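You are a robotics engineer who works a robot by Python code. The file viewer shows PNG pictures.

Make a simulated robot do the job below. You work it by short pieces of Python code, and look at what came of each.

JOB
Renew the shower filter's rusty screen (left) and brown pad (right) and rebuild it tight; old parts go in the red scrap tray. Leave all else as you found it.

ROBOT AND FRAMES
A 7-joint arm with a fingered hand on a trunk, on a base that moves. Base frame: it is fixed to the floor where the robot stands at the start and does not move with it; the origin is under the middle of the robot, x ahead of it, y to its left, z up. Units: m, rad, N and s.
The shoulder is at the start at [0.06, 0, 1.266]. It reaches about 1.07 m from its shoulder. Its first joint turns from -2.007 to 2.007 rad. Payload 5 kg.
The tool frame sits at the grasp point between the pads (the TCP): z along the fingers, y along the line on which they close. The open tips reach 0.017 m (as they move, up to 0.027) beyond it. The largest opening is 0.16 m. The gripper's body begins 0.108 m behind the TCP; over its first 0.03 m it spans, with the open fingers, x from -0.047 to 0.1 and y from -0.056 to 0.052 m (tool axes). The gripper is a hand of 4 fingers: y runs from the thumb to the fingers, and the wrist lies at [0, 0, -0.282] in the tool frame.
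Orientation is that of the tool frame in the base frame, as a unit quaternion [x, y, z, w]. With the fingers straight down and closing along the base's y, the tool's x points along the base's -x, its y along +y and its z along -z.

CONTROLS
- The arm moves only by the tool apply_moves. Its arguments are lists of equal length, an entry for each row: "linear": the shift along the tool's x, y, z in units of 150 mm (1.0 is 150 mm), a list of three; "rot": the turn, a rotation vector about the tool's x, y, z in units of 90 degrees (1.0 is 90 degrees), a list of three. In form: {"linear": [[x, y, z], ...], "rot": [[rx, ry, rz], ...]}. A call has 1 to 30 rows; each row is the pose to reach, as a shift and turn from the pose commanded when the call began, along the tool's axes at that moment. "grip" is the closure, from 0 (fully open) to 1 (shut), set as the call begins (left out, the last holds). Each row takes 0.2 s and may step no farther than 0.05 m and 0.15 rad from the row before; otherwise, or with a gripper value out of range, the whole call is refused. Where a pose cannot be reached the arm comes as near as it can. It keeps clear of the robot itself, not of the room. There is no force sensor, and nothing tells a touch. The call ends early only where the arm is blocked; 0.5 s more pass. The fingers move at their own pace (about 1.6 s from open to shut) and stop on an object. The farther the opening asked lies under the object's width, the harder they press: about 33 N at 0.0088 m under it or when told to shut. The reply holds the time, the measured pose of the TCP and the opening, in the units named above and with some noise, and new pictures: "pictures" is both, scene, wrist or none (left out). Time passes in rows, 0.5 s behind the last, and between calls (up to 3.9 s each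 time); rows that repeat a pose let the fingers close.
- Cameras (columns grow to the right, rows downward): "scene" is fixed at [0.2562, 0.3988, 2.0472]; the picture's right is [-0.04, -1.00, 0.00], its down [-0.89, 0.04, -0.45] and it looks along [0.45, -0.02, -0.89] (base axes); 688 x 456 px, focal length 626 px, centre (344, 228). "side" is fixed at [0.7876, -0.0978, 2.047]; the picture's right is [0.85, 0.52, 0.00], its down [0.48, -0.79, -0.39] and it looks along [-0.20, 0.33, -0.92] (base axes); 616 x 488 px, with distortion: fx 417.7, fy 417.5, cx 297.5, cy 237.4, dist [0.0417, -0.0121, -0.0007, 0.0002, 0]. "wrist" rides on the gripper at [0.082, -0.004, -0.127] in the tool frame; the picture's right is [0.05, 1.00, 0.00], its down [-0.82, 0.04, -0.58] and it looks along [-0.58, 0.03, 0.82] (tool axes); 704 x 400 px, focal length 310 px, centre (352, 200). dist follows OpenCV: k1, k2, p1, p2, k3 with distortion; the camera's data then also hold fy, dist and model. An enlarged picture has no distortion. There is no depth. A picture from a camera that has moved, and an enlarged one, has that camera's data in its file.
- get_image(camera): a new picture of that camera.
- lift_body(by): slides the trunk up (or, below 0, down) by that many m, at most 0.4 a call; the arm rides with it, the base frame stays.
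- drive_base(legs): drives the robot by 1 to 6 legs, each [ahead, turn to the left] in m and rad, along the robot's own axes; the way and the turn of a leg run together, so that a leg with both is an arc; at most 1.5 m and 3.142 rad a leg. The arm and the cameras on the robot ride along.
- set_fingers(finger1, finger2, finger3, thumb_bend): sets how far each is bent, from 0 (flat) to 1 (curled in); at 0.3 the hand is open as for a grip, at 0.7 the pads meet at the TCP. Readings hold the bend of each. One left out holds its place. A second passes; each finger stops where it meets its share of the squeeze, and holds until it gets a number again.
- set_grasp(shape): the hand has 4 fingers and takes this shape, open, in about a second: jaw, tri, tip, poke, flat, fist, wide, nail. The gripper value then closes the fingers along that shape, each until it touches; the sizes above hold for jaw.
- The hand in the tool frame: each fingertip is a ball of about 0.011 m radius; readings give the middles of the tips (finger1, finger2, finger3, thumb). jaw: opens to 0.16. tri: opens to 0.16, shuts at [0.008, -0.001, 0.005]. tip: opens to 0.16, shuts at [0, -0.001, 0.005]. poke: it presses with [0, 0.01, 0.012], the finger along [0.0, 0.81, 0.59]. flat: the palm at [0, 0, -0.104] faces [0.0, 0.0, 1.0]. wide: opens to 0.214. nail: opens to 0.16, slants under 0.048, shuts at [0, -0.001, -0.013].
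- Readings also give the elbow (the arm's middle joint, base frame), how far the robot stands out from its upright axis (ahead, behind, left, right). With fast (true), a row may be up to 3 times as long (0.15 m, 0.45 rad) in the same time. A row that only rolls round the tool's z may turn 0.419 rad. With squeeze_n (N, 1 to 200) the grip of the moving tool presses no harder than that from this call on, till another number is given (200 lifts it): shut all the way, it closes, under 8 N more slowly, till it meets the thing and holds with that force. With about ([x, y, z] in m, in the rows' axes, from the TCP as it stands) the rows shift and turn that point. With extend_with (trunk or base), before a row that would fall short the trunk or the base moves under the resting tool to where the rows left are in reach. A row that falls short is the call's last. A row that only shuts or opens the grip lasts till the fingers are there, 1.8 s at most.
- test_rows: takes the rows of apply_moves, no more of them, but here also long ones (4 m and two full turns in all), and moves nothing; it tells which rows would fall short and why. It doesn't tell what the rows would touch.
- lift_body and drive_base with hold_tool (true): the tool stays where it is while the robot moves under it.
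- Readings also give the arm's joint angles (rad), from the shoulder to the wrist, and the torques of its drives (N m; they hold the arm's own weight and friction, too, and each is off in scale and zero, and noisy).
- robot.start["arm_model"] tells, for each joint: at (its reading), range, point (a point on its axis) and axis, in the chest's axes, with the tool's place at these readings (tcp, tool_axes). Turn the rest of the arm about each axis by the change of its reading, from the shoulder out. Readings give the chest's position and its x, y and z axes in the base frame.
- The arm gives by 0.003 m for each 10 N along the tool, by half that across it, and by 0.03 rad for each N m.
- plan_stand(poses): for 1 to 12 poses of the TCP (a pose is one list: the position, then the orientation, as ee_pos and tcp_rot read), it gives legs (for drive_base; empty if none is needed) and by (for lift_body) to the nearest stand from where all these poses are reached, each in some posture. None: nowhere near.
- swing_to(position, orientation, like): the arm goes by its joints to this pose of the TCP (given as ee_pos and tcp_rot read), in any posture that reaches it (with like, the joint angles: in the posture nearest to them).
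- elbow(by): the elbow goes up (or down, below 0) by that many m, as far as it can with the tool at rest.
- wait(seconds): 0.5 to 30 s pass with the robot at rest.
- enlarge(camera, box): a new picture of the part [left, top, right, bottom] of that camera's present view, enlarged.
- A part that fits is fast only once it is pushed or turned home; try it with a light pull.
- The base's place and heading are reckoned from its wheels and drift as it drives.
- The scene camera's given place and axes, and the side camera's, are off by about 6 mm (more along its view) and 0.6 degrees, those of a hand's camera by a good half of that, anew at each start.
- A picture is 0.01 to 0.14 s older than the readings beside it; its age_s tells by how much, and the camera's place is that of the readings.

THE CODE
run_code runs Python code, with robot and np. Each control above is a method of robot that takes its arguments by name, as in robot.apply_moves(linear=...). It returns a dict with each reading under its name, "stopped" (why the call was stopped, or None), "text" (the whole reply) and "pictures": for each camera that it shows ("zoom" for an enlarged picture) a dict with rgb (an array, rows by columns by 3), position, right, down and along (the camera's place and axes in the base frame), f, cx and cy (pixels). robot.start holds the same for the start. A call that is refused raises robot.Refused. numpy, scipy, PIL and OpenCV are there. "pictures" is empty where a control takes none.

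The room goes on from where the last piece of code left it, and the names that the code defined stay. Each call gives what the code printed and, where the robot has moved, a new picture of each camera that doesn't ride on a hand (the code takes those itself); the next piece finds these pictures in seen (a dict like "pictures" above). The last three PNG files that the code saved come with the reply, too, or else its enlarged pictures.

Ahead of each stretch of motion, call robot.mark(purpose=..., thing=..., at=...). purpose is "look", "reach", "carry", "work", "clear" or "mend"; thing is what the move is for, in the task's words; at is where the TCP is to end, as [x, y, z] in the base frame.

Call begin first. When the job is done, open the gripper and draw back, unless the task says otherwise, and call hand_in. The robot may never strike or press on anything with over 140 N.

Request:
begin()

```text
The code runs in /workdir/runs/start0.
time_s: 0.0
ee_pos: [0.3477, -0.1936, 1.1755]
tcp_rot: [0.0, 1.0, 0.0, 0.0]
grip_width: 0.1599
shape: jaw
bend: [0.3, 0.3, 0.3, 0.3]
fingertips: [[0.03, 0.0898, 0.0069], [-0.0009, 0.0896, 0.0072], [-0.03, 0.0903, 0.0074], [-0.0002, -0.092, 0.0036]]
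joint angles: [0.318, -0.096, -0.264, 2.286, -0.332, 1.11, -2.433]
joint torques: [-0.37, -10.52, -0.5, -11.33, 0.11, 0.15, -0.01]
elbow: [0.0606, -0.0083, 1.6563]
trunk travel left (down, up): [-0.875, 0.115]
robot x, y, heading: [0.0013, 0.0021, 0.005]
stands out: [0.414, 0.302, 0.345, 0.345]
chest position: [0.0002, 0.0002, 1.2647]
chest axes: [[1.0, 0.0, 0.0], [0.0, 1.0, 0.0], [0.0, 0.0, 1.0]]
at 0 s; pictures: scene, side
```

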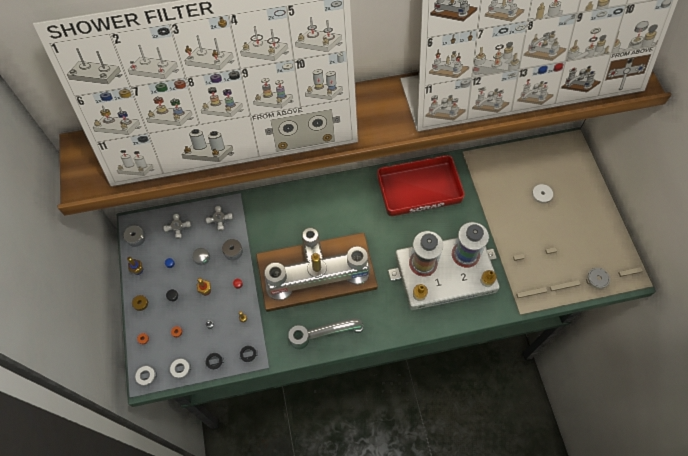

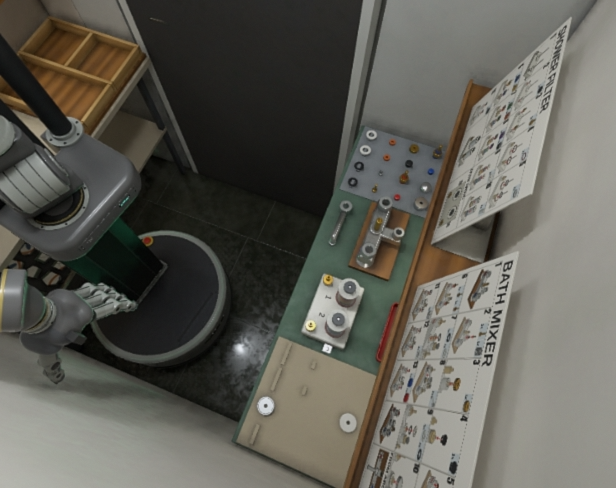

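```python
from PIL import Image
import cv2
def sv(p,name):
    Image.fromarray(np.asarray(p['rgb']).astype(np.uint8)).save(name)
def zoom(cam,box,name=None):
    r=robot.enlarge(camera=cam,box=box)
    p=r['pictures']['zoom']
    if name: sv(p,name)
    return p
p=zoom('scene',[30,0,370,190],'a.png');print(p['rgb'].shape, {k:v for k,v in p.items() if k!='rgb'})
p=zoom('scene',[380,200,520,320],'b.png')
p=zoom('scene',[490,150,670,320],'c.png')
print(robot.start.keys()); print(robot.start['arm_model'])
```

```text
(456, 688, 3) {'position': array([0.2562, 0.3988, 2.0472]), 'right': array([-0.0402, -0.9992,  0.    ]), 'down': array([-0.8926,  0.0359, -0.4494]), 'along': array([ 0.4491, -0.0181, -0.8933]), 'f': 1267.6, 'cx': 635.4, 'cy': 461.4, 'age_s': 0.022}
dict_keys(['stopped', 'text', 'time_s', 'ee_pos', 'tcp_rot', 'grip_width', 'shape', 'bend', 'fingertips', 'joint angles', 'joint torques', 'elbow', 'trunk travel left (down, up)', 'robot x, y, heading', 'stands out', 'chest position', 'chest axes', 'pictures', 'arm_model'])
{'at': [0.31678, -0.09599, -0.26337, 2.2869, -0.33144, 1.1102, -2.43264], 'range': [[-1.95477, 1.95477], [-0.31416, 2.70526], [-2.56563, 2.56563], [0.03491, 2.56563], [-2.86234, 2.86234], [-2.86234, 2.86234], [-3.00197, 3.00197]], 'point': [[0.06, 0.0, -0.0999], [0.06, 0.0, 0.0001], [0.0494, 0.0034, 0.1156], [0.0576, -0.0101, 0.3888], [0.163, -0.0778, 0.3475], [0.3468, -0.1933, 0.1915], [0.3468, -0.1932, 0.1215]], 'axis': [[0.0, 0.0, -1.0], [0.3115, 0.9502, 0.0], [-0.0911, 0.0299, 0.9954], [0.547, 0.8367, 0.025], [0.6876, -0.4321, -0.5835], [0.6572, 0.5638, -0.5002], [-0.0001, 0.0001, -1.0]], 'slides': [False, False, False, False, False, False, False], 'tcp': [0.3468, -0.1932, -0.0902], 'tool_axes': [[-1.0, 0.0001, 0.0001], [0.0001, 1.0, 0.0001],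 [-0.0001, 0.0001, -1.0]]}
at 0 s; pictures: a.png, b.png, c.png
```

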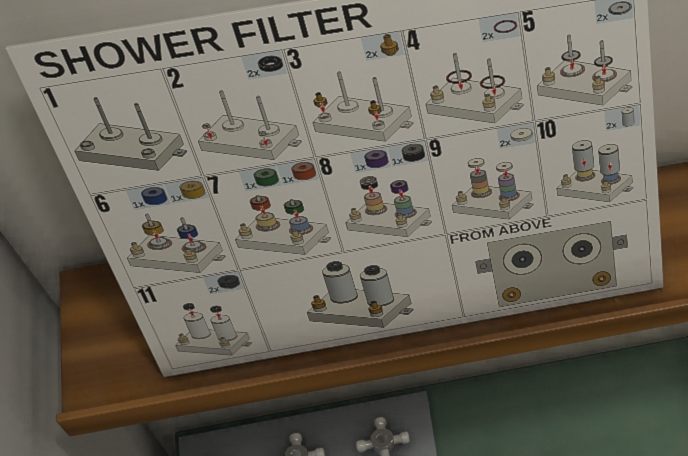

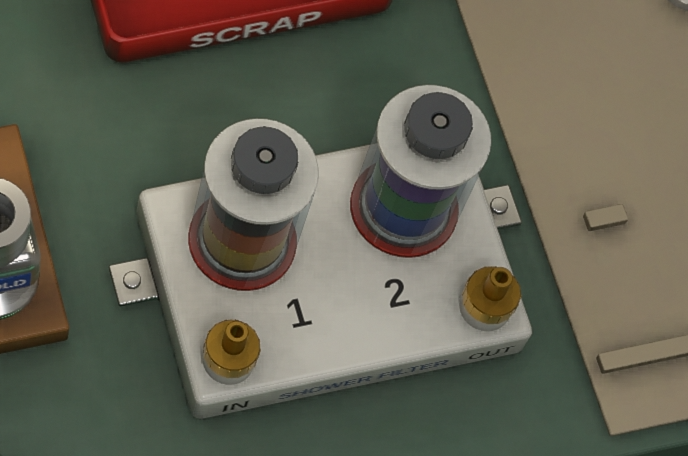

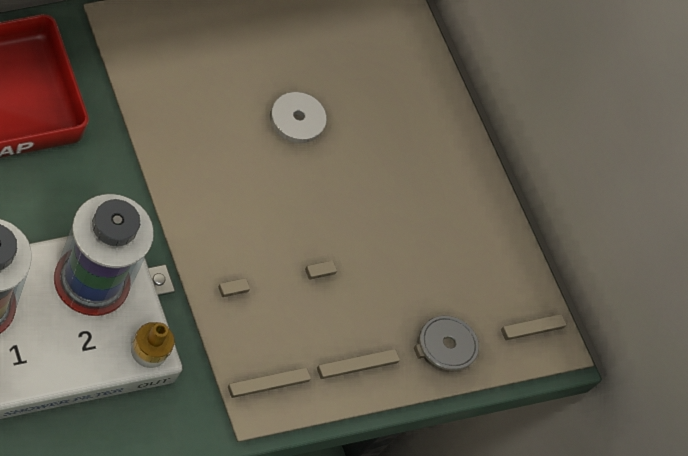

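```python
p=zoom('scene',[200,0,360,100],'a.png')
p=zoom('scene',[70,70,200,160],'b.png')
p=zoom('scene',[185,55,355,150],'c.png')
```

```text
at 0 s; pictures: a.png, b.png, c.png
```

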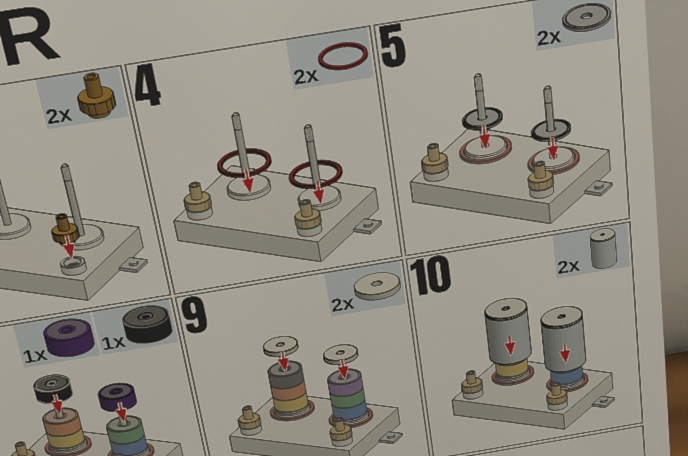

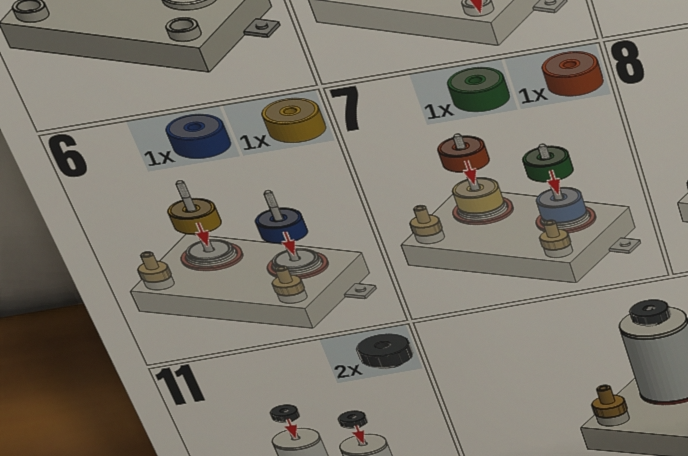

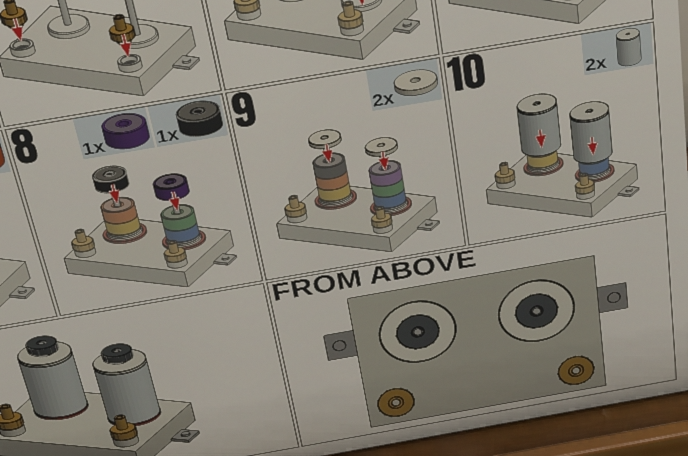

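```python
p=zoom('side',[290,265,385,360],'a.png')
p=zoom('side',[230,330,385,470],'b.png')
p=zoom('scene',[80,110,240,190],'c.png')
```

```text
at 0 s; pictures: a.png, b.png, c.png
```

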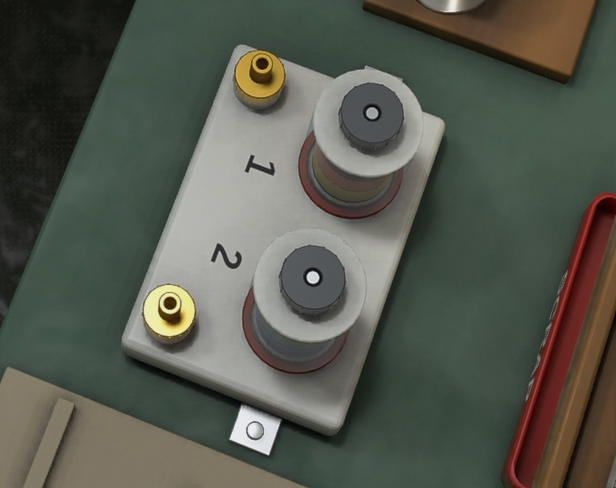

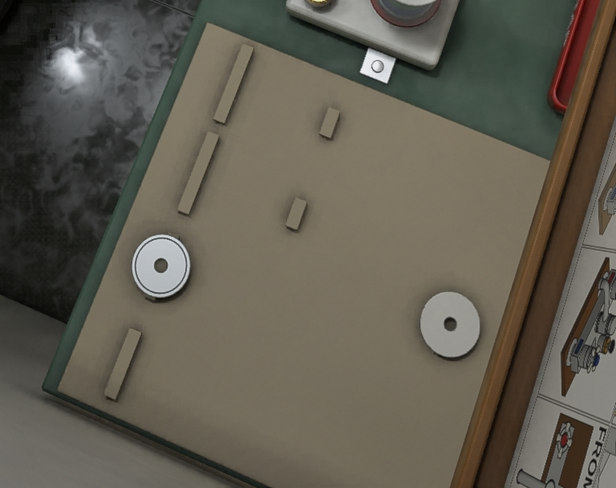

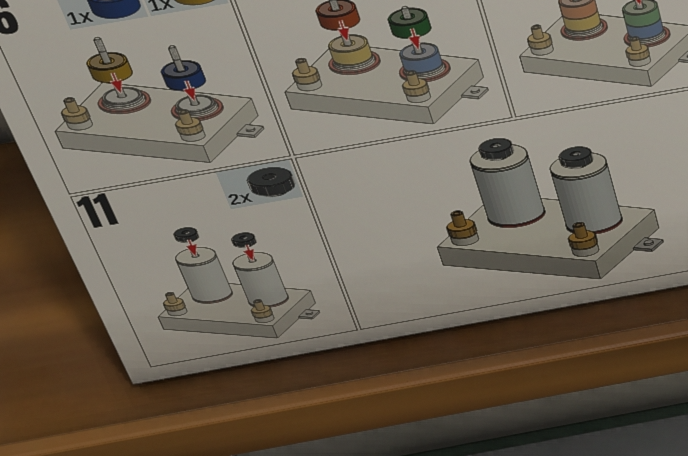

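```python
Z={}
Z['s_col']=zoom('scene',[400,212,500,288],'a.png')
Z['s_scr']=zoom('scene',[555,245,655,311],'b.png')
Z['s_pad']=zoom('scene',[495,160,595,226],'c.png')
for k in Z: print(k,{a:v for a,v in Z[k].items() if a!='rgb'})
```

```text
s_col {'position': array([0.2562, 0.3988, 2.0472]), 'right': array([-0.0402, -0.9992,  0.    ]), 'down': array([-0.8926,  0.0359, -0.4494]), 'along': array([ 0.4491, -0.0181, -0.8933]), 'f': 3758.5, 'cx': -292.0, 'cy': 96.0, 'age_s': 0.022}
s_scr {'position': array([0.2562, 0.3988, 2.0472]), 'right': array([-0.0402, -0.9992,  0.    ]), 'down': array([-0.8926,  0.0359, -0.4494]), 'along': array([ 0.4491, -0.0181, -0.8933]), 'f': 4309.8, 'cx': -1451.7, 'cy': -116.0, 'age_s': 0.022}
s_pad {'position': array([0.2562, 0.3988, 2.0472]), 'right': array([-0.0402, -0.9992,  0.    ]), 'down': array([-0.8926,  0.0359, -0.4494]), 'along': array([ 0.4491, -0.0181, -0.8933]), 'f': 4309.8, 'cx': -1038.9, 'cy': 468.8, 'age_s': 0.022}
at 0 s; pictures: a.png, b.png, c.png
```

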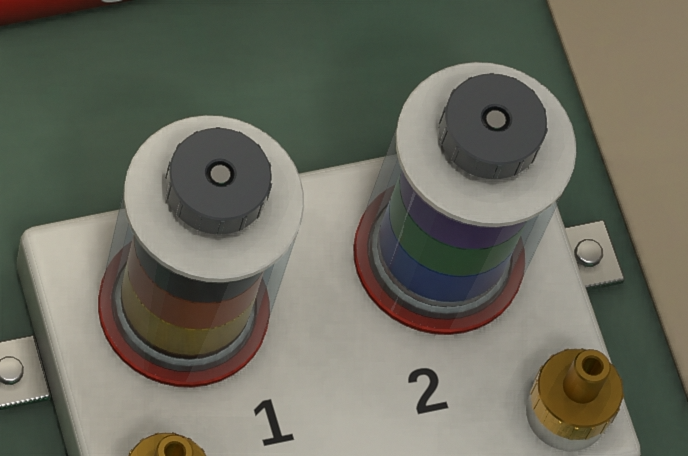

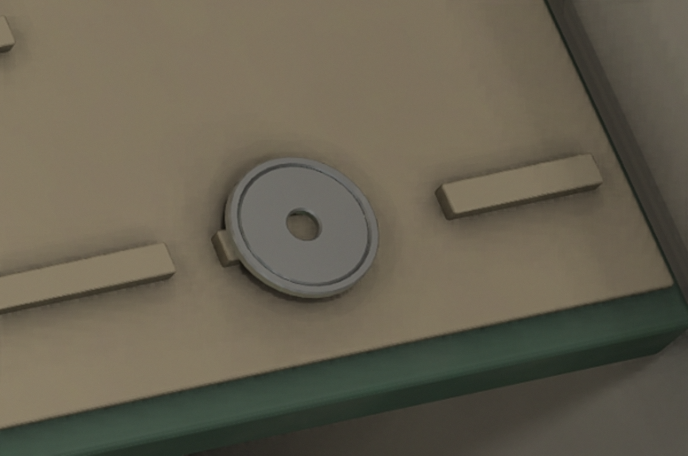

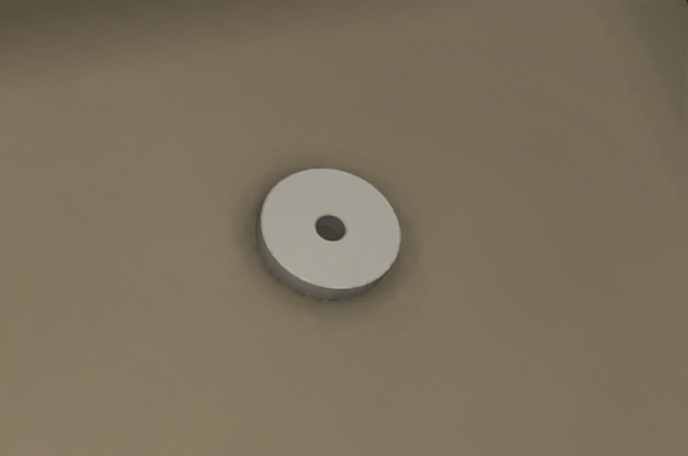

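```python
Z['d_col']=zoom('side',[300,272,402,353],'a.png')
Z['d_scr']=zoom('side',[225,365,327,446],'b.png')
Z['d_pad']=zoom('side',[295,350,397,431],'c.png')
for k in Z: print(k,{a:v for a,v in Z[k].items() if a!='rgb'})
```

```text
s_col {'position': array([0.2562, 0.3988, 2.0472]), 'right': array([-0.0402, -0.9992,  0.    ]), 'down': array([-0.8926,  0.0359, -0.4494]), 'along': array([ 0.4491, -0.0181, -0.8933]), 'f': 3758.5, 'cx': -292.0, 'cy': 96.0, 'age_s': 0.022}
s_scr {'position': array([0.2562, 0.3988, 2.0472]), 'right': array([-0.0402, -0.9992,  0.    ]), 'down': array([-0.8926,  0.0359, -0.4494]), 'along': array([ 0.4491, -0.0181, -0.8933]), 'f': 4309.8, 'cx': -1451.7, 'cy': -116.0, 'age_s': 0.022}
s_pad {'position': array([0.2562, 0.3988, 2.0472]), 'right': array([-0.0402, -0.9992,  0.    ]), 'down': array([-0.8926,  0.0359, -0.4494]), 'along': array([ 0.4491, -0.0181, -0.8933]), 'f': 4309.8, 'cx': -1038.9, 'cy': 468.8, 'age_s': 0.022}
d_col {'position': array([ 0.7876, -0.0978,  2.047 ]), 'right': array([0.8521, 0.5234, 0.    ]), 'down': array([ 0.4822, -0.785 , -0.3889]), 'along': array([-0.2036,  0.3314, -0.9213]), 'f': 2518.4, 'cx': -13.7, 'cy': -208.1, 'age_s': 0.025}
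d_scr {'position': array([ 0.7876, -0.0978,  2.047 ]), 'right': array([0.8521, 0.5234, 0.    ]), 'down': array([ 0.4822, -0.785 , -0.3889]), 'along': array([-0.2036,  0.3314, -0.9213]), 'f': 2532.1, 'cx': 437.6, 'cy': -768.7, 'age_s': 0.025}
d_pad {'position': array([ 0.7876, -0.0978,  2.047 ]), 'right': array([0.8521, 0.5234, 0.    ]), 'down': array([ 0.4822, -0.785 , -0.3889]), 'along': array([-0.2036,  0.3314, -0.9213]), 'f': 2534.1, 'cx': 15.3, 'cy': -679.5, 'age_s': 0.025}
at 0 s; pictures: a.png, b.png, c.png
```

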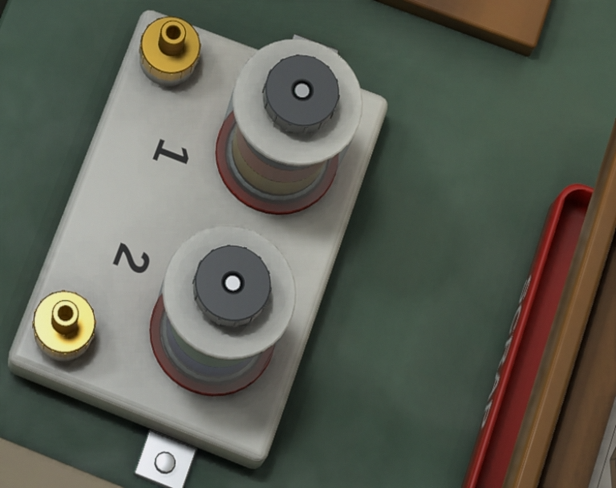

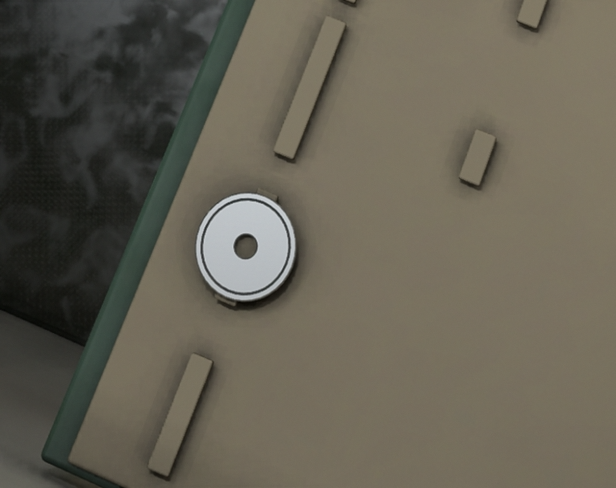

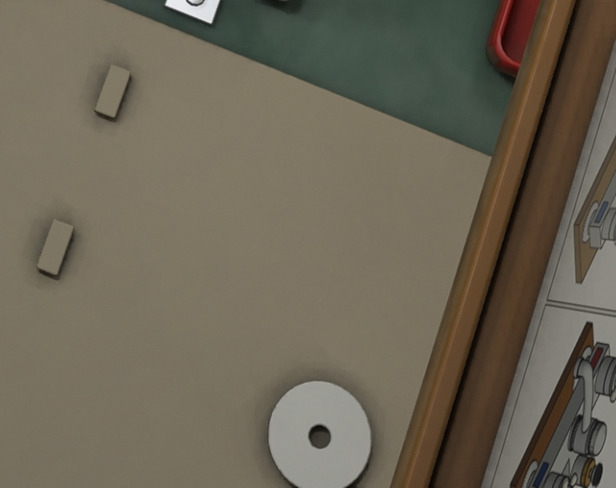

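```python
np.set_printoptions(precision=4,suppress=True,linewidth=160)
def ray(p,u,v):
    d=np.array(p['along'])+np.array(p['right'])*(u-p['cx'])/p['f']+np.array(p['down'])*(v-p['cy'])/p['f']
    return np.array(p['position'],float),d/np.linalg.norm(d)
def tri(*rs):
    A=np.zeros((3,3));b=np.zeros(3)
    for o,d in rs:
        M=np.eye(3)-np.outer(d,d);A+=M;b+=M@o
    x=np.linalg.solve(A,b)
    return x,[round(float(np.linalg.norm((np.eye(3)-np.outer(d,d))@(x-o))),4) for o,d in rs]
def onz(p,u,v,z):
    o,d=ray(p,u,v);return o+d*(z-o[2])/d[2]
def proj(p,X):
    X=np.asarray(X,float)-np.array(p['position'])
    z=X@np.array(p['along'])
    return np.stack([p['cx']+p['f']*(X@np.array(p['right']))/z,p['cy']+p['f']*(X@np.array(p['down']))/z],-1)
print('rod1',tri(ray(Z['s_col'],220.5,174),ray(Z['d_col'],302,90.5)))
print('rod2',tri(ray(Z['s_col'],496,118.5),ray(Z['d_col'],233,283.5)))
print('out',tri(ray(Z['s_col'],592,366),ray(Z['d_col'],65,313)))
print('screw',tri(ray(Z['s_col'],589,251),ray(Z['d_col'],164.5,462)))
print('scr',tri(ray(Z['s_scr'],303,224),ray(Z['d_scr'],245.5,246)))
print('pad',tri(ray(Z['s_pad'],330.5,227.5),ray(Z['d_pad'],319.5,436)))
print('bar4 corners',tri(ray(Z['s_scr'],443,185),ray(Z['d_scr'],213,361)),tri(ray(Z['s_scr'],602,182),ray(Z['d_scr'],149,467)))
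print('matcorner',tri(ray(Z['s_scr'],673,286),ray(Z['d_scr'],69,460)))
print('"2"',tri(ray(Z['s_col'],427,390),ray(Z['d_col'],132,259)),'"1"',tri(ray(Z['s_col'],273,422),ray(Z['d_col'],171,153)))
```

```text
rod1 (array([0.7439, 0.2247, 1.0152]), [0.0022, 0.0022])
rod2 (array([0.7593, 0.1382, 1.0148]), [0.002, 0.002])
out (array([0.702 , 0.1035, 0.9516]), [0.0018, 0.0018])
screw (array([0.7694, 0.0813, 0.8885]), [0.0018, 0.0018])
scr (array([ 0.7064, -0.1234,  0.8957]), [0.0015, 0.0015])
pad (array([ 0.9032, -0.0479,  0.8948]), [0.002, 0.002])
bar4 corners (array([ 0.7187, -0.1681,  0.8918]), [0.002, 0.002]) (array([ 0.7182, -0.2151,  0.8904]), [0.0019, 0.0019])
matcorner (array([ 0.6881, -0.231 ,  0.8833]), [0.002, 0.002])
"2" (array([0.7121, 0.1477, 0.9116]), [0.002, 0.002]) "1" (array([0.7027, 0.1992, 0.9128]), [0.0021, 0.0021])
at 0 s; pictures: none, as the robot has not moved
```

```python
Z['s_tray']=zoom('scene',[360,70,690,290],'a.png')
Z['d_tray']=zoom('side',[330,200,530,488],'b.png')
Z['d_rob']=zoom('side',[0,160,360,445],'c.png')
```

```text
Traceback (most recent call last):
  File "code7", line 1, in <module>
    Z['s_tray']=zoom('scene',[360,70,690,290],'a.png')
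                ~~~~^^^^^^^^^^^^^^^^^^^^^^^^^^^^^^^^^^
  File "code1", line 6, in zoom
    r=robot.enlarge(camera=cam,box=box)
Refused: 690 is not a number from 0 to 688
at 0 s; pictures: none, as the robot has not moved
```

```python
Z['s_tray']=zoom('scene',[358,70,688,289],'a.png')
Z['d_tray']=zoom('side',[300,230,560,436],'b.png')
Z['d_rob']=zoom('side',[0,160,360,445],'c.png')
```

```text
at 0 s; pictures: a.png, b.png, c.png
```

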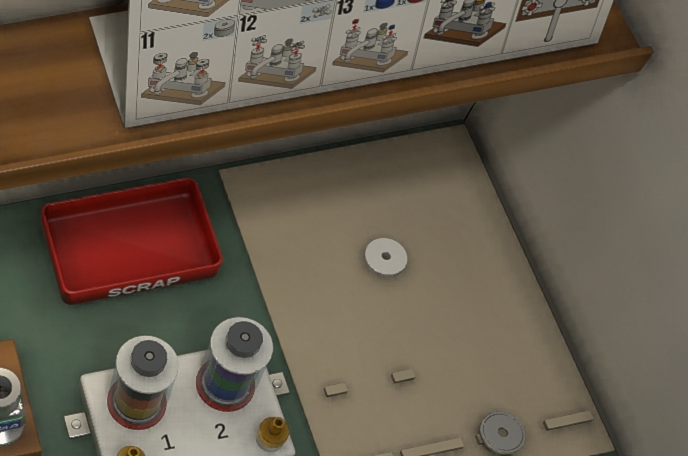

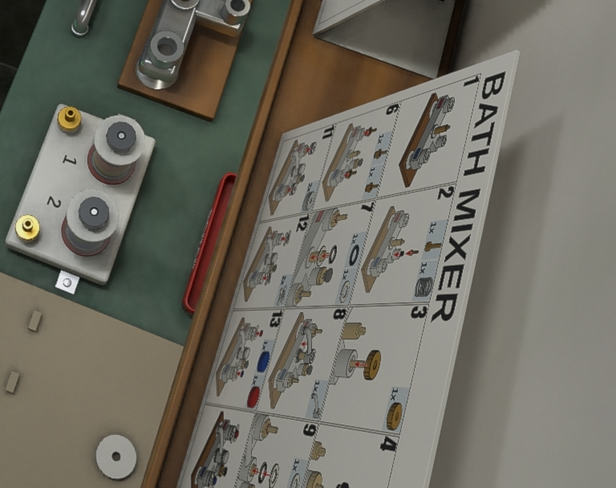

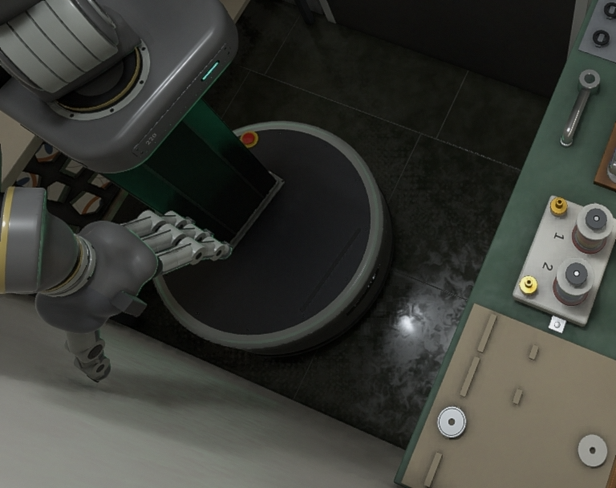

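```python
S=Z['s_tray'];D=Z['d_tray'];Rb=Z['d_rob']
print('board corner',tri(ray(S,126,126),ray(D,283,133)))
def plane(p,a,b):
    o,d1=ray(p,*a);_,d2=ray(p,*b);n=np.cross(d1,d2);return o,n/np.linalg.norm(n)
def line2(pa,pb,ys):
    out=[]
    for y in ys:
        A=np.array([pa[1],pb[1],[0,1,0]]);b=np.array([pa[1]@pa[0],pb[1]@pb[0],y]);out.append(np.linalg.solve(A,b))
    return np.array(out)
print('shelf lip top front',line2(plane(S,(0,170),(652,50)),plane(D,(296,0),(146,488)),[0.3,0.2,0,-0.2]))
print('shelf lip bottom front',line2(plane(S,(0,188),(640,70)),plane(D,(292,0),(142,488)),[0.3,0.2,0,-0.2]))
print('tray fl',tri(ray(S,63,296),ray(D,224,176)),'fr',tri(ray(S,221,266),ray(D,184,307)))
for uv in [(43,206),(196,180),(221,266),(63,296)]: print('tray',onz(S,*uv,0.91))
for uv in [(220,170),(466,125),(612,455),(318,455)]: print('mat',onz(S,*uv,0.884))
for uv in [(335,388),(403,375),(432,446),(568,420)]: print('riser',onz(S,*uv,0.891))
for uv in [(574,0),(396,482),(480,270)]: print('bench edge',onz(Rb,*uv,0.882))
for uv in [(170,335),(400,447)]: print('wall foot',onz(Rb,*uv,0.0))
print('shelf right end',onz(S,652,50,1.2))
```

```text
board corner (array([0.8733, 0.2509, 1.1795]), [0.0027, 0.0027])
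shelf lip top front [[ 0.8436  0.3     1.1772]
 [ 0.8609  0.2     1.1778]
 [ 0.8954  0.      1.1792]
 [ 0.93   -0.2     1.1806]]
shelf lip bottom front [[ 0.8439  0.3     1.1502]
 [ 0.8614  0.2     1.1504]
 [ 0.8963  0.      1.1507]
 [ 0.9313 -0.2     1.1511]]
tray fl (array([0.8668, 0.283 , 0.8987]), [0.0, 0.0]) fr (array([0.8934, 0.1236, 0.9039]), [0.002, 0.002])
tray [0.966  0.2971 0.91  ]
tray [0.9912 0.1367 0.91  ]
tray [0.8884 0.1237 0.91  ]
tray [0.8608 0.2841 0.91  ]
mat [1.0195 0.1037 0.884 ]
mat [ 1.0667 -0.1699  0.884 ]
mat [ 0.6823 -0.2285  0.884 ]
mat [0.6936 0.0512 0.884 ]
riser [0.7593 0.0257 0.891 ]
riser [ 0.7704 -0.0428  0.891 ]
riser [ 0.6956 -0.0563  0.891 ]
riser [ 0.7169 -0.1919  0.891 ]
bench edge [0.4964 0.6233 0.882 ]
bench edge [ 0.6825 -0.2334  0.882 ]
bench edge [0.6205 0.093  0.882 ]
wall foot [-0.1384 -0.3625  0.    ]
wall foot [ 0.5646 -0.2632  0.    ]
shelf right end [ 0.9141 -0.1825  1.2   ]
at 0 s; pictures: none, as the robot has not moved
```

```python
from scipy.optimize import least_squares
from scipy.ndimage import map_coordinates, gaussian_filter
def circ(c,r,n=120,a0=0,a1=2*np.pi):
    t=np.linspace(a0,a1,n);return np.array(c)+np.stack([r*np.cos(t),r*np.sin(t),0*t],1)
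def big(p,box=None,s=2):
    im=np.asarray(p['rgb']).astype(np.uint8)
    q=dict(p)
    if box is not None:
        im=im[box[1]:box[3],box[0]:box[2]];q['cx']=p['cx']-box[0];q['cy']=p['cy']-box[1]
    q['rgb']=cv2.resize(im,None,fx=s,fy=s,interpolation=cv2.INTER_CUBIC);q['f']=p['f']*s;q['cx']=q['cx']*s;q['cy']=q['cy']*s
    return q
def draw(p,curves,name,gain=1.0):
    im=np.clip(np.asarray(p['rgb']).astype(float)*gain,0,255).astype(np.uint8).copy()
    cols=[(0,255,0),(255,0,255),(0,255,255),(255,255,0),(255,128,0)]
    for i,cv in enumerate(curves):
        for u,v in np.atleast_2d(proj(p,cv)):
            cv2.circle(im,(int(round(u-0.5)),int(round(v-0.5))),1 if len(np.atleast_2d(cv))>1 else 3,cols[i%5],-1)
    Image.fromarray(im).save(name)
a=big(Z['s_col'],(80,90,330,410),3);draw(a,[],'a.png',1.5)
b=big(Z['s_col'],(340,40,600,350),3);draw(b,[],'b.png',1.5)
c=big(Z['s_scr'],(190,130,410,320),4);draw(c,[],'c.png',1.5)
```

```text
at 0 s; pictures: a.png, b.png, c.png
```

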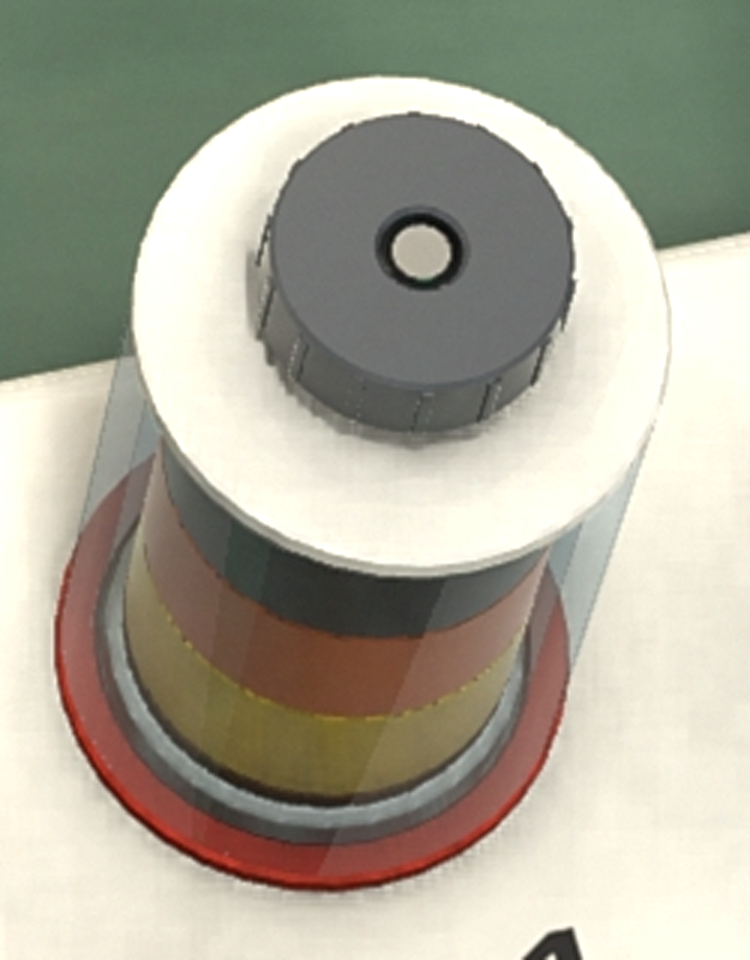

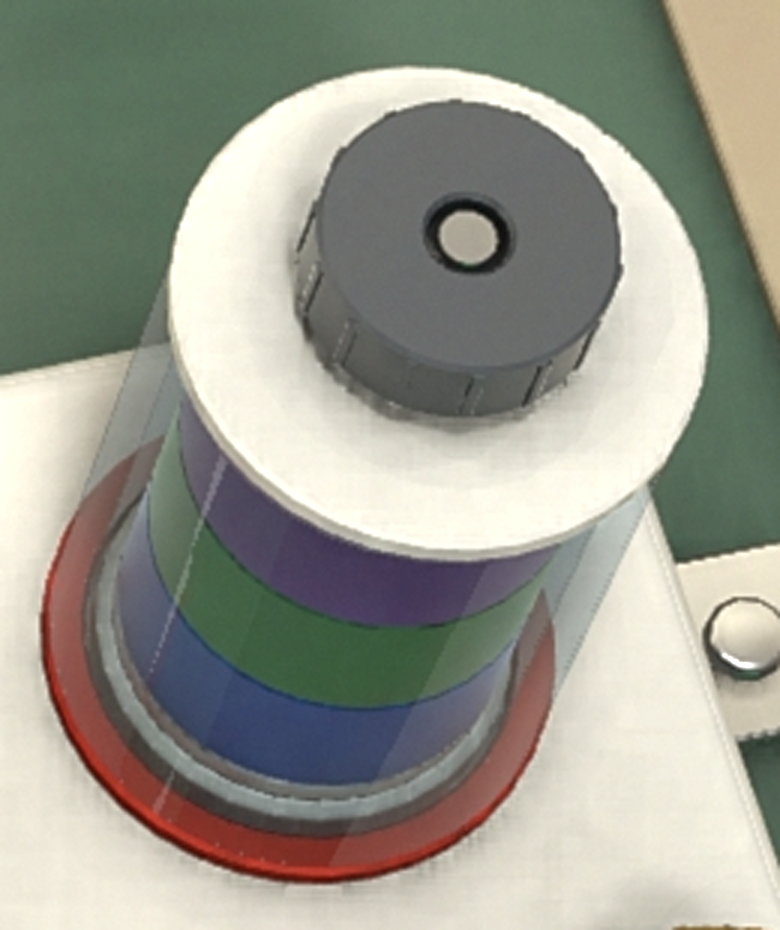

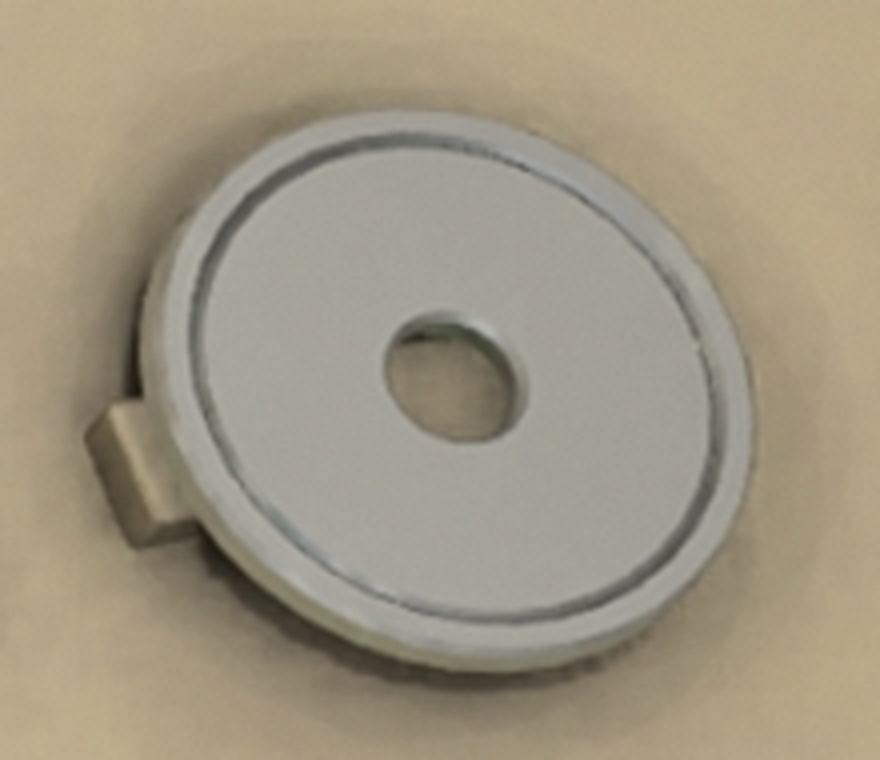

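```python
def fit_axis(p,pts,axis,z0):
    def res(x):
        return [np.linalg.norm(onz(p,u,v,x[0])[:2]-axis[:2])-x[1] for u,v in pts]
    r=least_squares(res,[z0,0.02]);return r.x,np.abs(r.fun).max()
def fit_plane(p,pts,z):
    P=np.array([onz(p,u,v,z)[:2] for u,v in pts])
    r=least_squares(lambda x:np.linalg.norm(P-x[:2],axis=1)-x[2],[*P.mean(0),0.02]);return r.x,np.abs(r.fun).max()
nt=[(272,250),(415,114),(574,258),(425,384),(320,350),(530,345),(320,150)]
x,e=fit_plane(a,nt,1.016);print('nut top',x,e);ax=x[:2]
print('rod',fit_plane(a,[(392,252),(451,252),(421,223),(421,280)],1.015))
for n,pts,z in [('nut bottom',[(257,320),(300,392),(360,424),(420,431),(490,415),(545,375)],1.0),
 ('sleeve top',[(133,310),(395,75),(670,335),(410,567),(200,150),(600,175),(200,480),(600,500)],1.0),
 ('black/orange',[(165,478),(240,595),(380,637),(480,610),(545,553)],0.96),
 ('orange/yellow',[(146,560),(215,670),(350,718),(450,700),(520,640)],0.94),
 ('yellow bottom',[(125,620),(190,745),(325,795),(430,770),(500,690)],0.92),
 ('screen rim outer',[(107,620),(180,765),(325,826),(440,790),(518,700)],0.92),
 ('oring inner',[(95,620),(170,785),(325,845),(450,800),(527,690)],0.92),
 ('oring outer',[(57,630),(130,810),(320,885),(480,830),(568,670),(100,510)],0.915)]:
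    print(n,fit_axis(a,pts,ax,z))
print('screen outer',fit_plane(c,[(165,330),(400,110),(755,420),(500,657),(250,160),(660,215),(250,540),(700,580)],0.8957))
print('screen hole',fit_plane(c,[(383,365),(445,310),(530,390),(465,443)],0.8957))
print('screen bottom edge',fit_axis(c,[(140,340),(260,575),(500,673),(380,650)],fit_plane(c,[(165,330),(400,110),(755,420),(500,657),(250,160),(660,215),(250,540),(700,580)],0.8957)[0],0.89))
P_=Z['s_pad'];x,e=fit_plane(P_,[(261,220),(325,168),(400,237),(335,289),(280,182),(380,192),(283,270),(385,272)],0.8948);print('pad',x,e)
print('pad hole',fit_plane(P_,[(315,226),(330,214),(346,229),(331,241)],0.8948))
print('pad bottom',fit_axis(P_,[(256,235),(280,282),(330,299),(370,290)],x,0.885))
```

```text
nut top [0.7421 0.2233 0.0152] 0.0004590475184321433
rod (array([0.7424, 0.2231, 0.0031]), np.float64(0.00011036637290492198))
nut bottom (array([1.0068, 0.0162]), np.float64(0.00040035991594226245))
sleeve top (array([0.999 , 0.0277]), np.float64(0.0005445799327066063))
black/orange (array([0.9672, 0.0216]), np.float64(0.00023154109090466404))
orange/yellow (array([0.947, 0.022]), np.float64(0.000520889361200972))
yellow bottom (array([0.9237, 0.0211]), np.float64(0.00013404350977722773))
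screen rim outer (array([0.9208, 0.0229]), np.float64(0.0004999432839897198))
oring inner (array([0.917 , 0.0237]), np.float64(0.0003623364858534317))
oring outer (array([0.9149, 0.0278]), np.float64(0.0005114076091150555))
screen outer (array([ 0.705 , -0.125 ,  0.0211]), np.float64(0.00019507121527500768))
screen hole (array([ 0.7054, -0.1248,  0.0052]), np.float64(2.286790967585741e-05))
screen bottom edge (array([0.8953, 0.0224]), np.float64(0.00015305217428855308))
pad [ 0.9014 -0.0491  0.0214] 0.0006129981665841631
pad hole (array([ 0.9017, -0.0493,  0.0048]), np.float64(4.541105682328954e-05))
pad bottom (array([0.8871, 0.0208]), np.float64(0.00030011015872303745))
at 0 s; pictures: none, as the robot has not moved
```

```python
from scipy.spatial.transform import Rotation as Rot, Slerp
TH=np.radians(9.9)
U=np.array([np.cos(TH),np.sin(TH),0]);V=np.array([-np.sin(TH),np.cos(TH),0]);W=np.array([0,0,1.])
def B(u,v,z): return U*u+V*v+W*z
def uvz(p): return np.array([p@U,p@V,p[2]])
RDOWN=Rot.from_quat([0,1,0,0])
def ori(psi,tilt=0):
    # psi (deg, ccw from above; 0 = hand camera toward the robot); tilt: fingers point away from robot
    return Rot.from_rotvec(-V*np.radians(tilt))*Rot.from_rotvec(W*(TH+np.radians(psi)))*RDOWN
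print(ori(0,30).as_matrix()[:,2],ori(-90).as_matrix())
poses=[[*B(0.771,0.093,1.1),*ori(-90).as_quat()],[*B(0.771,0.093,0.92),*ori(-90).as_quat()],[*B(0.80,-0.27,0.89),*ori(-90).as_quat()],[*B(0.675,-0.243,0.89),*ori(-90).as_quat()],[*B(0.88,-0.2,0.89),*ori(-180,25).as_quat()],[*B(0.94,0.05,0.90),*ori(-180,33).as_quat()]]
r=robot.plan_stand(poses=[[float(x) for x in q] for q in poses]);print(r['text'])
rs=[robot.get_image(camera='wrist') for i in range(4)]
print(rs[0].keys(),rs[0]['text'])
for r in rs: print(r['pictures']['wrist']['position'],r['pictures']['wrist']['along'])
sv(rs[0]['pictures']['wrist'],'a.png')
zoom('side',[0,250,160,390],'b.png');
```

```text
[ 0.4926  0.086  -0.866 ] [[-0.1719  0.9851  0.    ]
 [ 0.9851  0.1719  0.    ]
 [ 0.      0.     -1.    ]]
legs: [[0.0, 0.321], [0.2372, 0.0], [0.0, -0.321]]
by: 0.0
dict_keys(['stopped', 'text', 'taken', 'pictures']) taken
[ 0.2647 -0.1966  1.3037] [ 0.577   0.0307 -0.8161]
[ 0.2647 -0.1966  1.3037] [ 0.577   0.0307 -0.8161]
[ 0.2647 -0.1966  1.3037] [ 0.577   0.0307 -0.8161]
[ 0.2647 -0.1966  1.3037] [ 0.577   0.0307 -0.8161]
at 0 s; pictures: scene, side, a.png, b.png
```

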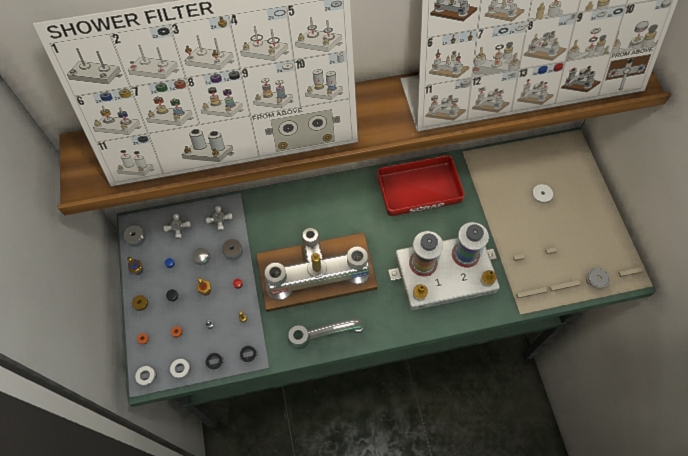

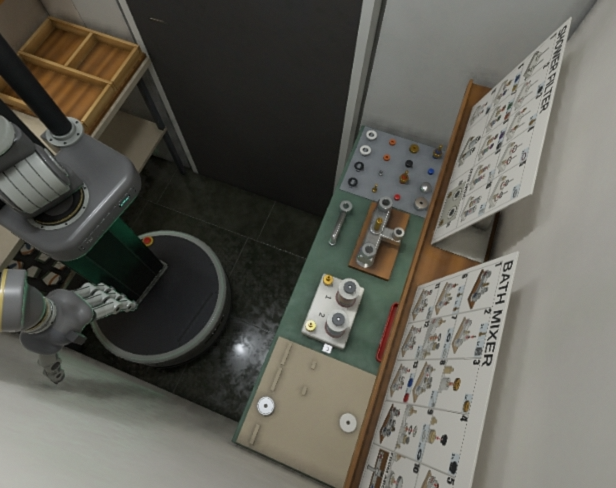

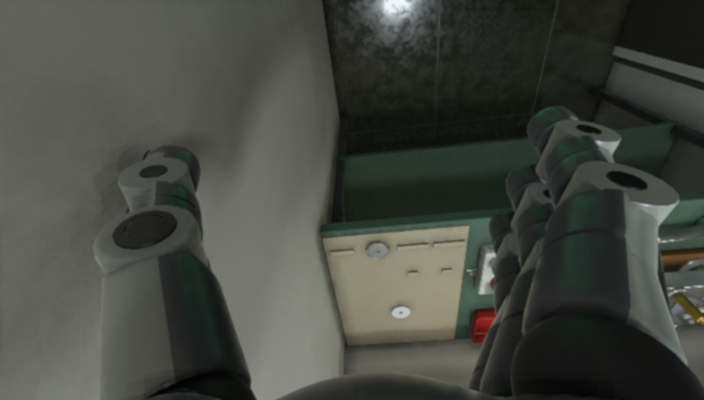

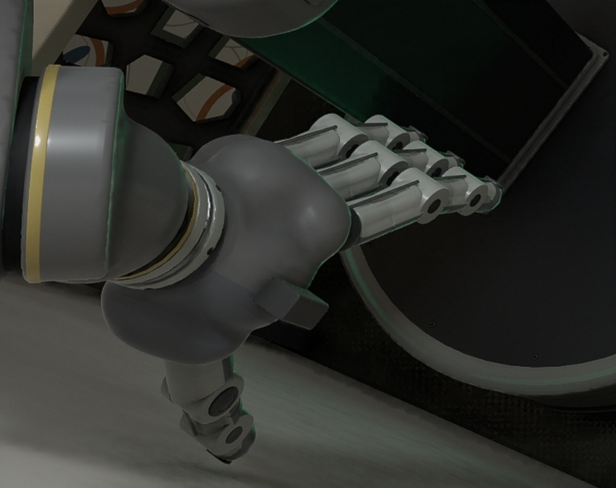

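```python
robot.mark(purpose='reach',thing='nut of the left filter column',at=[0.53,-0.03,1.175])
r=robot.drive_base(legs=[[0.0,0.3],[0.15,0.0]])
print(r['text'])
LAST=r
```

```text
time_s: 2.6
ee_pos: [0.5289, -0.0335, 1.1751]
tcp_rot: [-0.153, 0.988, 0.0, -0.001]
grip_width: 0.1599
shape: jaw
bend: [0.3, 0.3, 0.3, 0.3]
fingertips: [[0.0295, 0.0898, 0.0064], [-0.0002, 0.0899, 0.0059], [-0.0297, 0.0904, 0.0062], [-0.0002, -0.092, 0.0036]]
joint angles: [0.316, -0.096, -0.264, 2.288, -0.332, 1.11, -2.433]
joint torques: [-0.42, -10.72, -1.02, -11.38, -0.04, 0.26, -0.07]
elbow: [0.1956, 0.0536, 1.6554]
trunk travel left (down, up): [-0.875, 0.115]
robot x, y, heading: [0.139, 0.0468, 0.302]
stands out: [0.415, 0.302, 0.345, 0.345]
chest position: [0.1397, 0.0445, 1.2652]
chest axes: [[0.9533, 0.3021, -0.0011], [-0.3021, 0.9533, 0.0], [0.001, 0.0003, 1.0]]
at 3 s; pictures: scene, side
```

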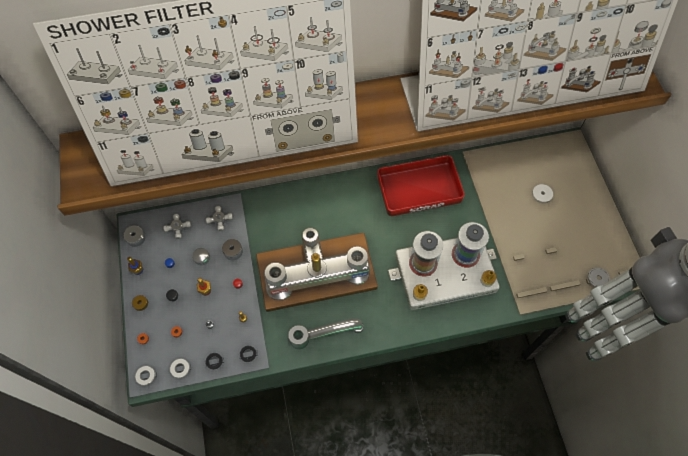

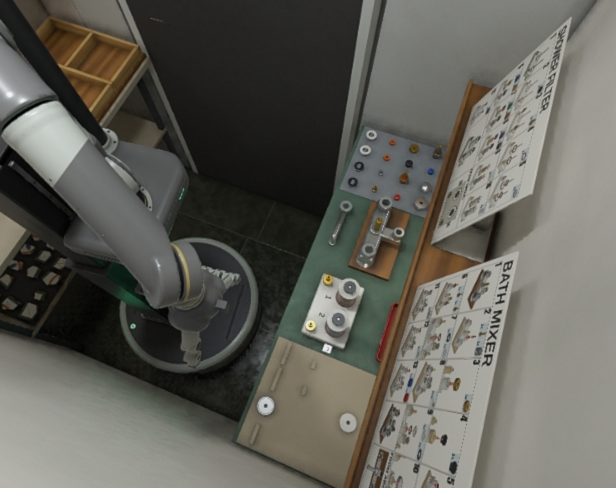

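```python
def wpic(): return robot.get_image(camera='wrist')['pictures']['wrist']
w=wpic();sv(w,'a.png');print({k:v for k,v in w.items() if k!='rgb'})
def pose(r): return np.array(r['ee_pos'],float),Rot.from_quat(r['tcp_rot'])
p,R=pose(r);print(r['tcp_rot'],r['ee_pos'])
print(R.inv().apply(w['position']-p),R.inv().apply([w['right'],w['down'],w['along']]))
w0=rs[0]['pictures']['wrist'];p0,R0=pose(robot.start)
print(R0.inv().apply(w0['position']-p0),R0.inv().apply([w0['right'],w0['down'],w0['along']]))
zoom('scene',[540,215,688,375],'b.png');zoom('side',[130,240,300,375],'c.png');
```

```text
{'position': array([ 0.4503, -0.0624,  1.3018]), 'right': array([-0.3512,  0.9363,  0.0006]), 'down': array([0.7648, 0.2865, 0.5771]), 'along': array([ 0.5402,  0.2032, -0.8166]), 'f': 310.4, 'cx': 352.0, 'cy': 200.0, 'age_s': 0.033}
[-0.153, 0.988, 0.0, -0.001] [0.5289, -0.0335, 1.1751]
[ 0.0839 -0.0037 -0.1265] [[ 0.0516  0.9987 -0.0002]
 [-0.8145  0.0419 -0.5787]
 [-0.578   0.03    0.8155]]
[ 0.083  -0.003  -0.1282] [[ 0.0511  0.9987 -0.0015]
 [-0.8152  0.0408 -0.5779]
 [-0.577   0.0307  0.8161]]
at 3 s; pictures: a.png, b.png, c.png
```

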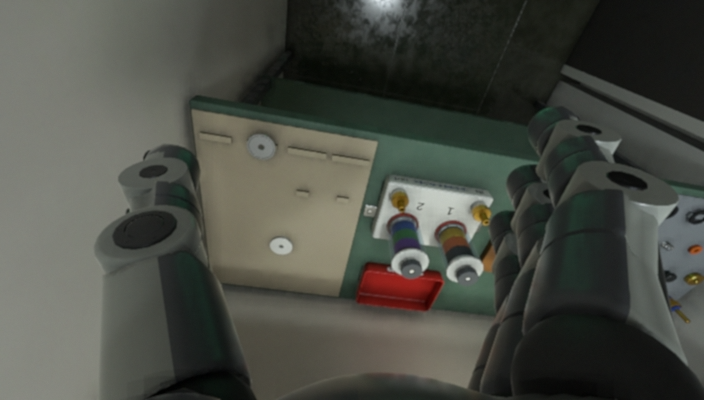

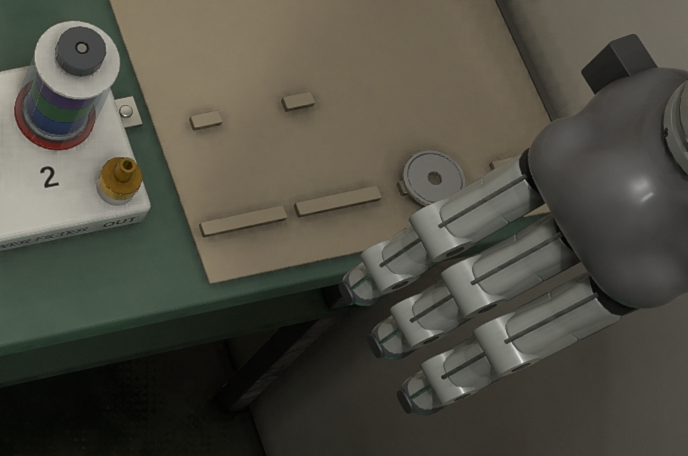

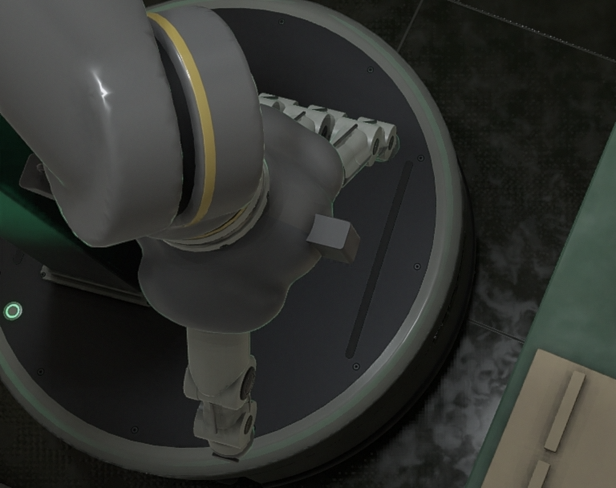

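```python
h1=zoom('scene',[610,215,688,300],'a.png');h2=zoom('side',[185,270,255,335],'b.png')
def T(p,R,x): return p+R.apply(x)
cur=[T(p,R,np.array([[x,0,-0.127] for x in np.arange(-0.1,0.101,0.01)])),T(p,R,np.array([[0,0,z] for z in np.arange(-0.3,0.01,0.02)])),
 T(p,R,circ([0,0,-0.21],0.05)),T(p,R,circ([0,0,-0.282],0.05)),T(p,R,np.array(r['fingertips']))]
draw(h1,cur,'a.png',1.4);draw(h2,cur,'b.png',1.4)
h3=zoom('side',[120,220,280,380]);draw(h3,cur,'c.png',1.4)
```

```text
at 3 s; pictures: a.png, b.png, c.png
```

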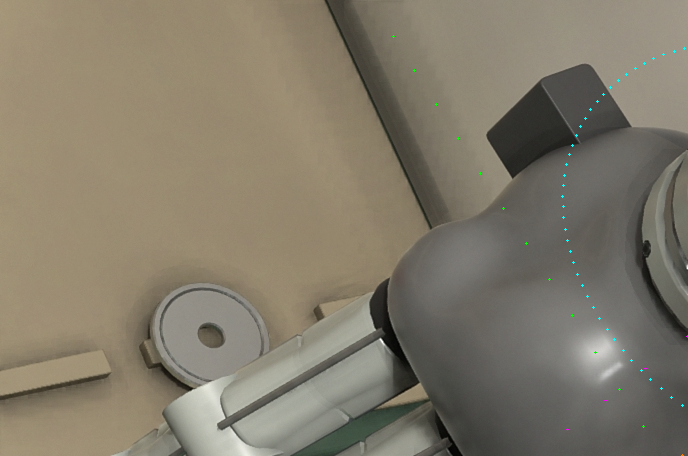

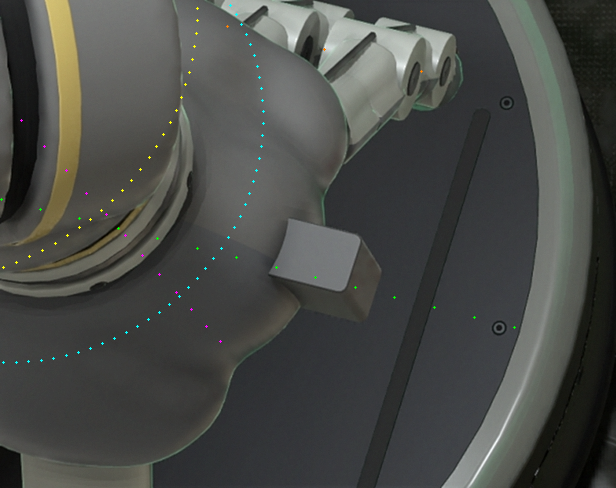

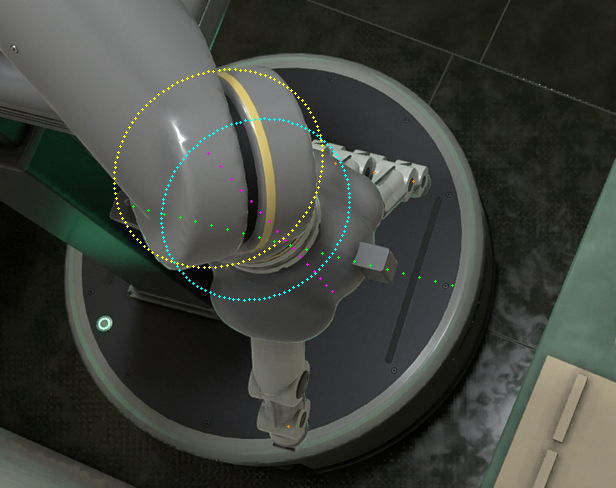

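```python
Z['w0_col']=zoom('wrist',[365,185,535,295],'a.png')
Z['w0_scr']=zoom('wrist',[195,110,335,190],'b.png')
Z['w0_pad']=zoom('wrist',[225,210,345,278],'c.png')
P0=dict(LAST)
```

```text
at 3 s; pictures: a.png, b.png, c.png
```

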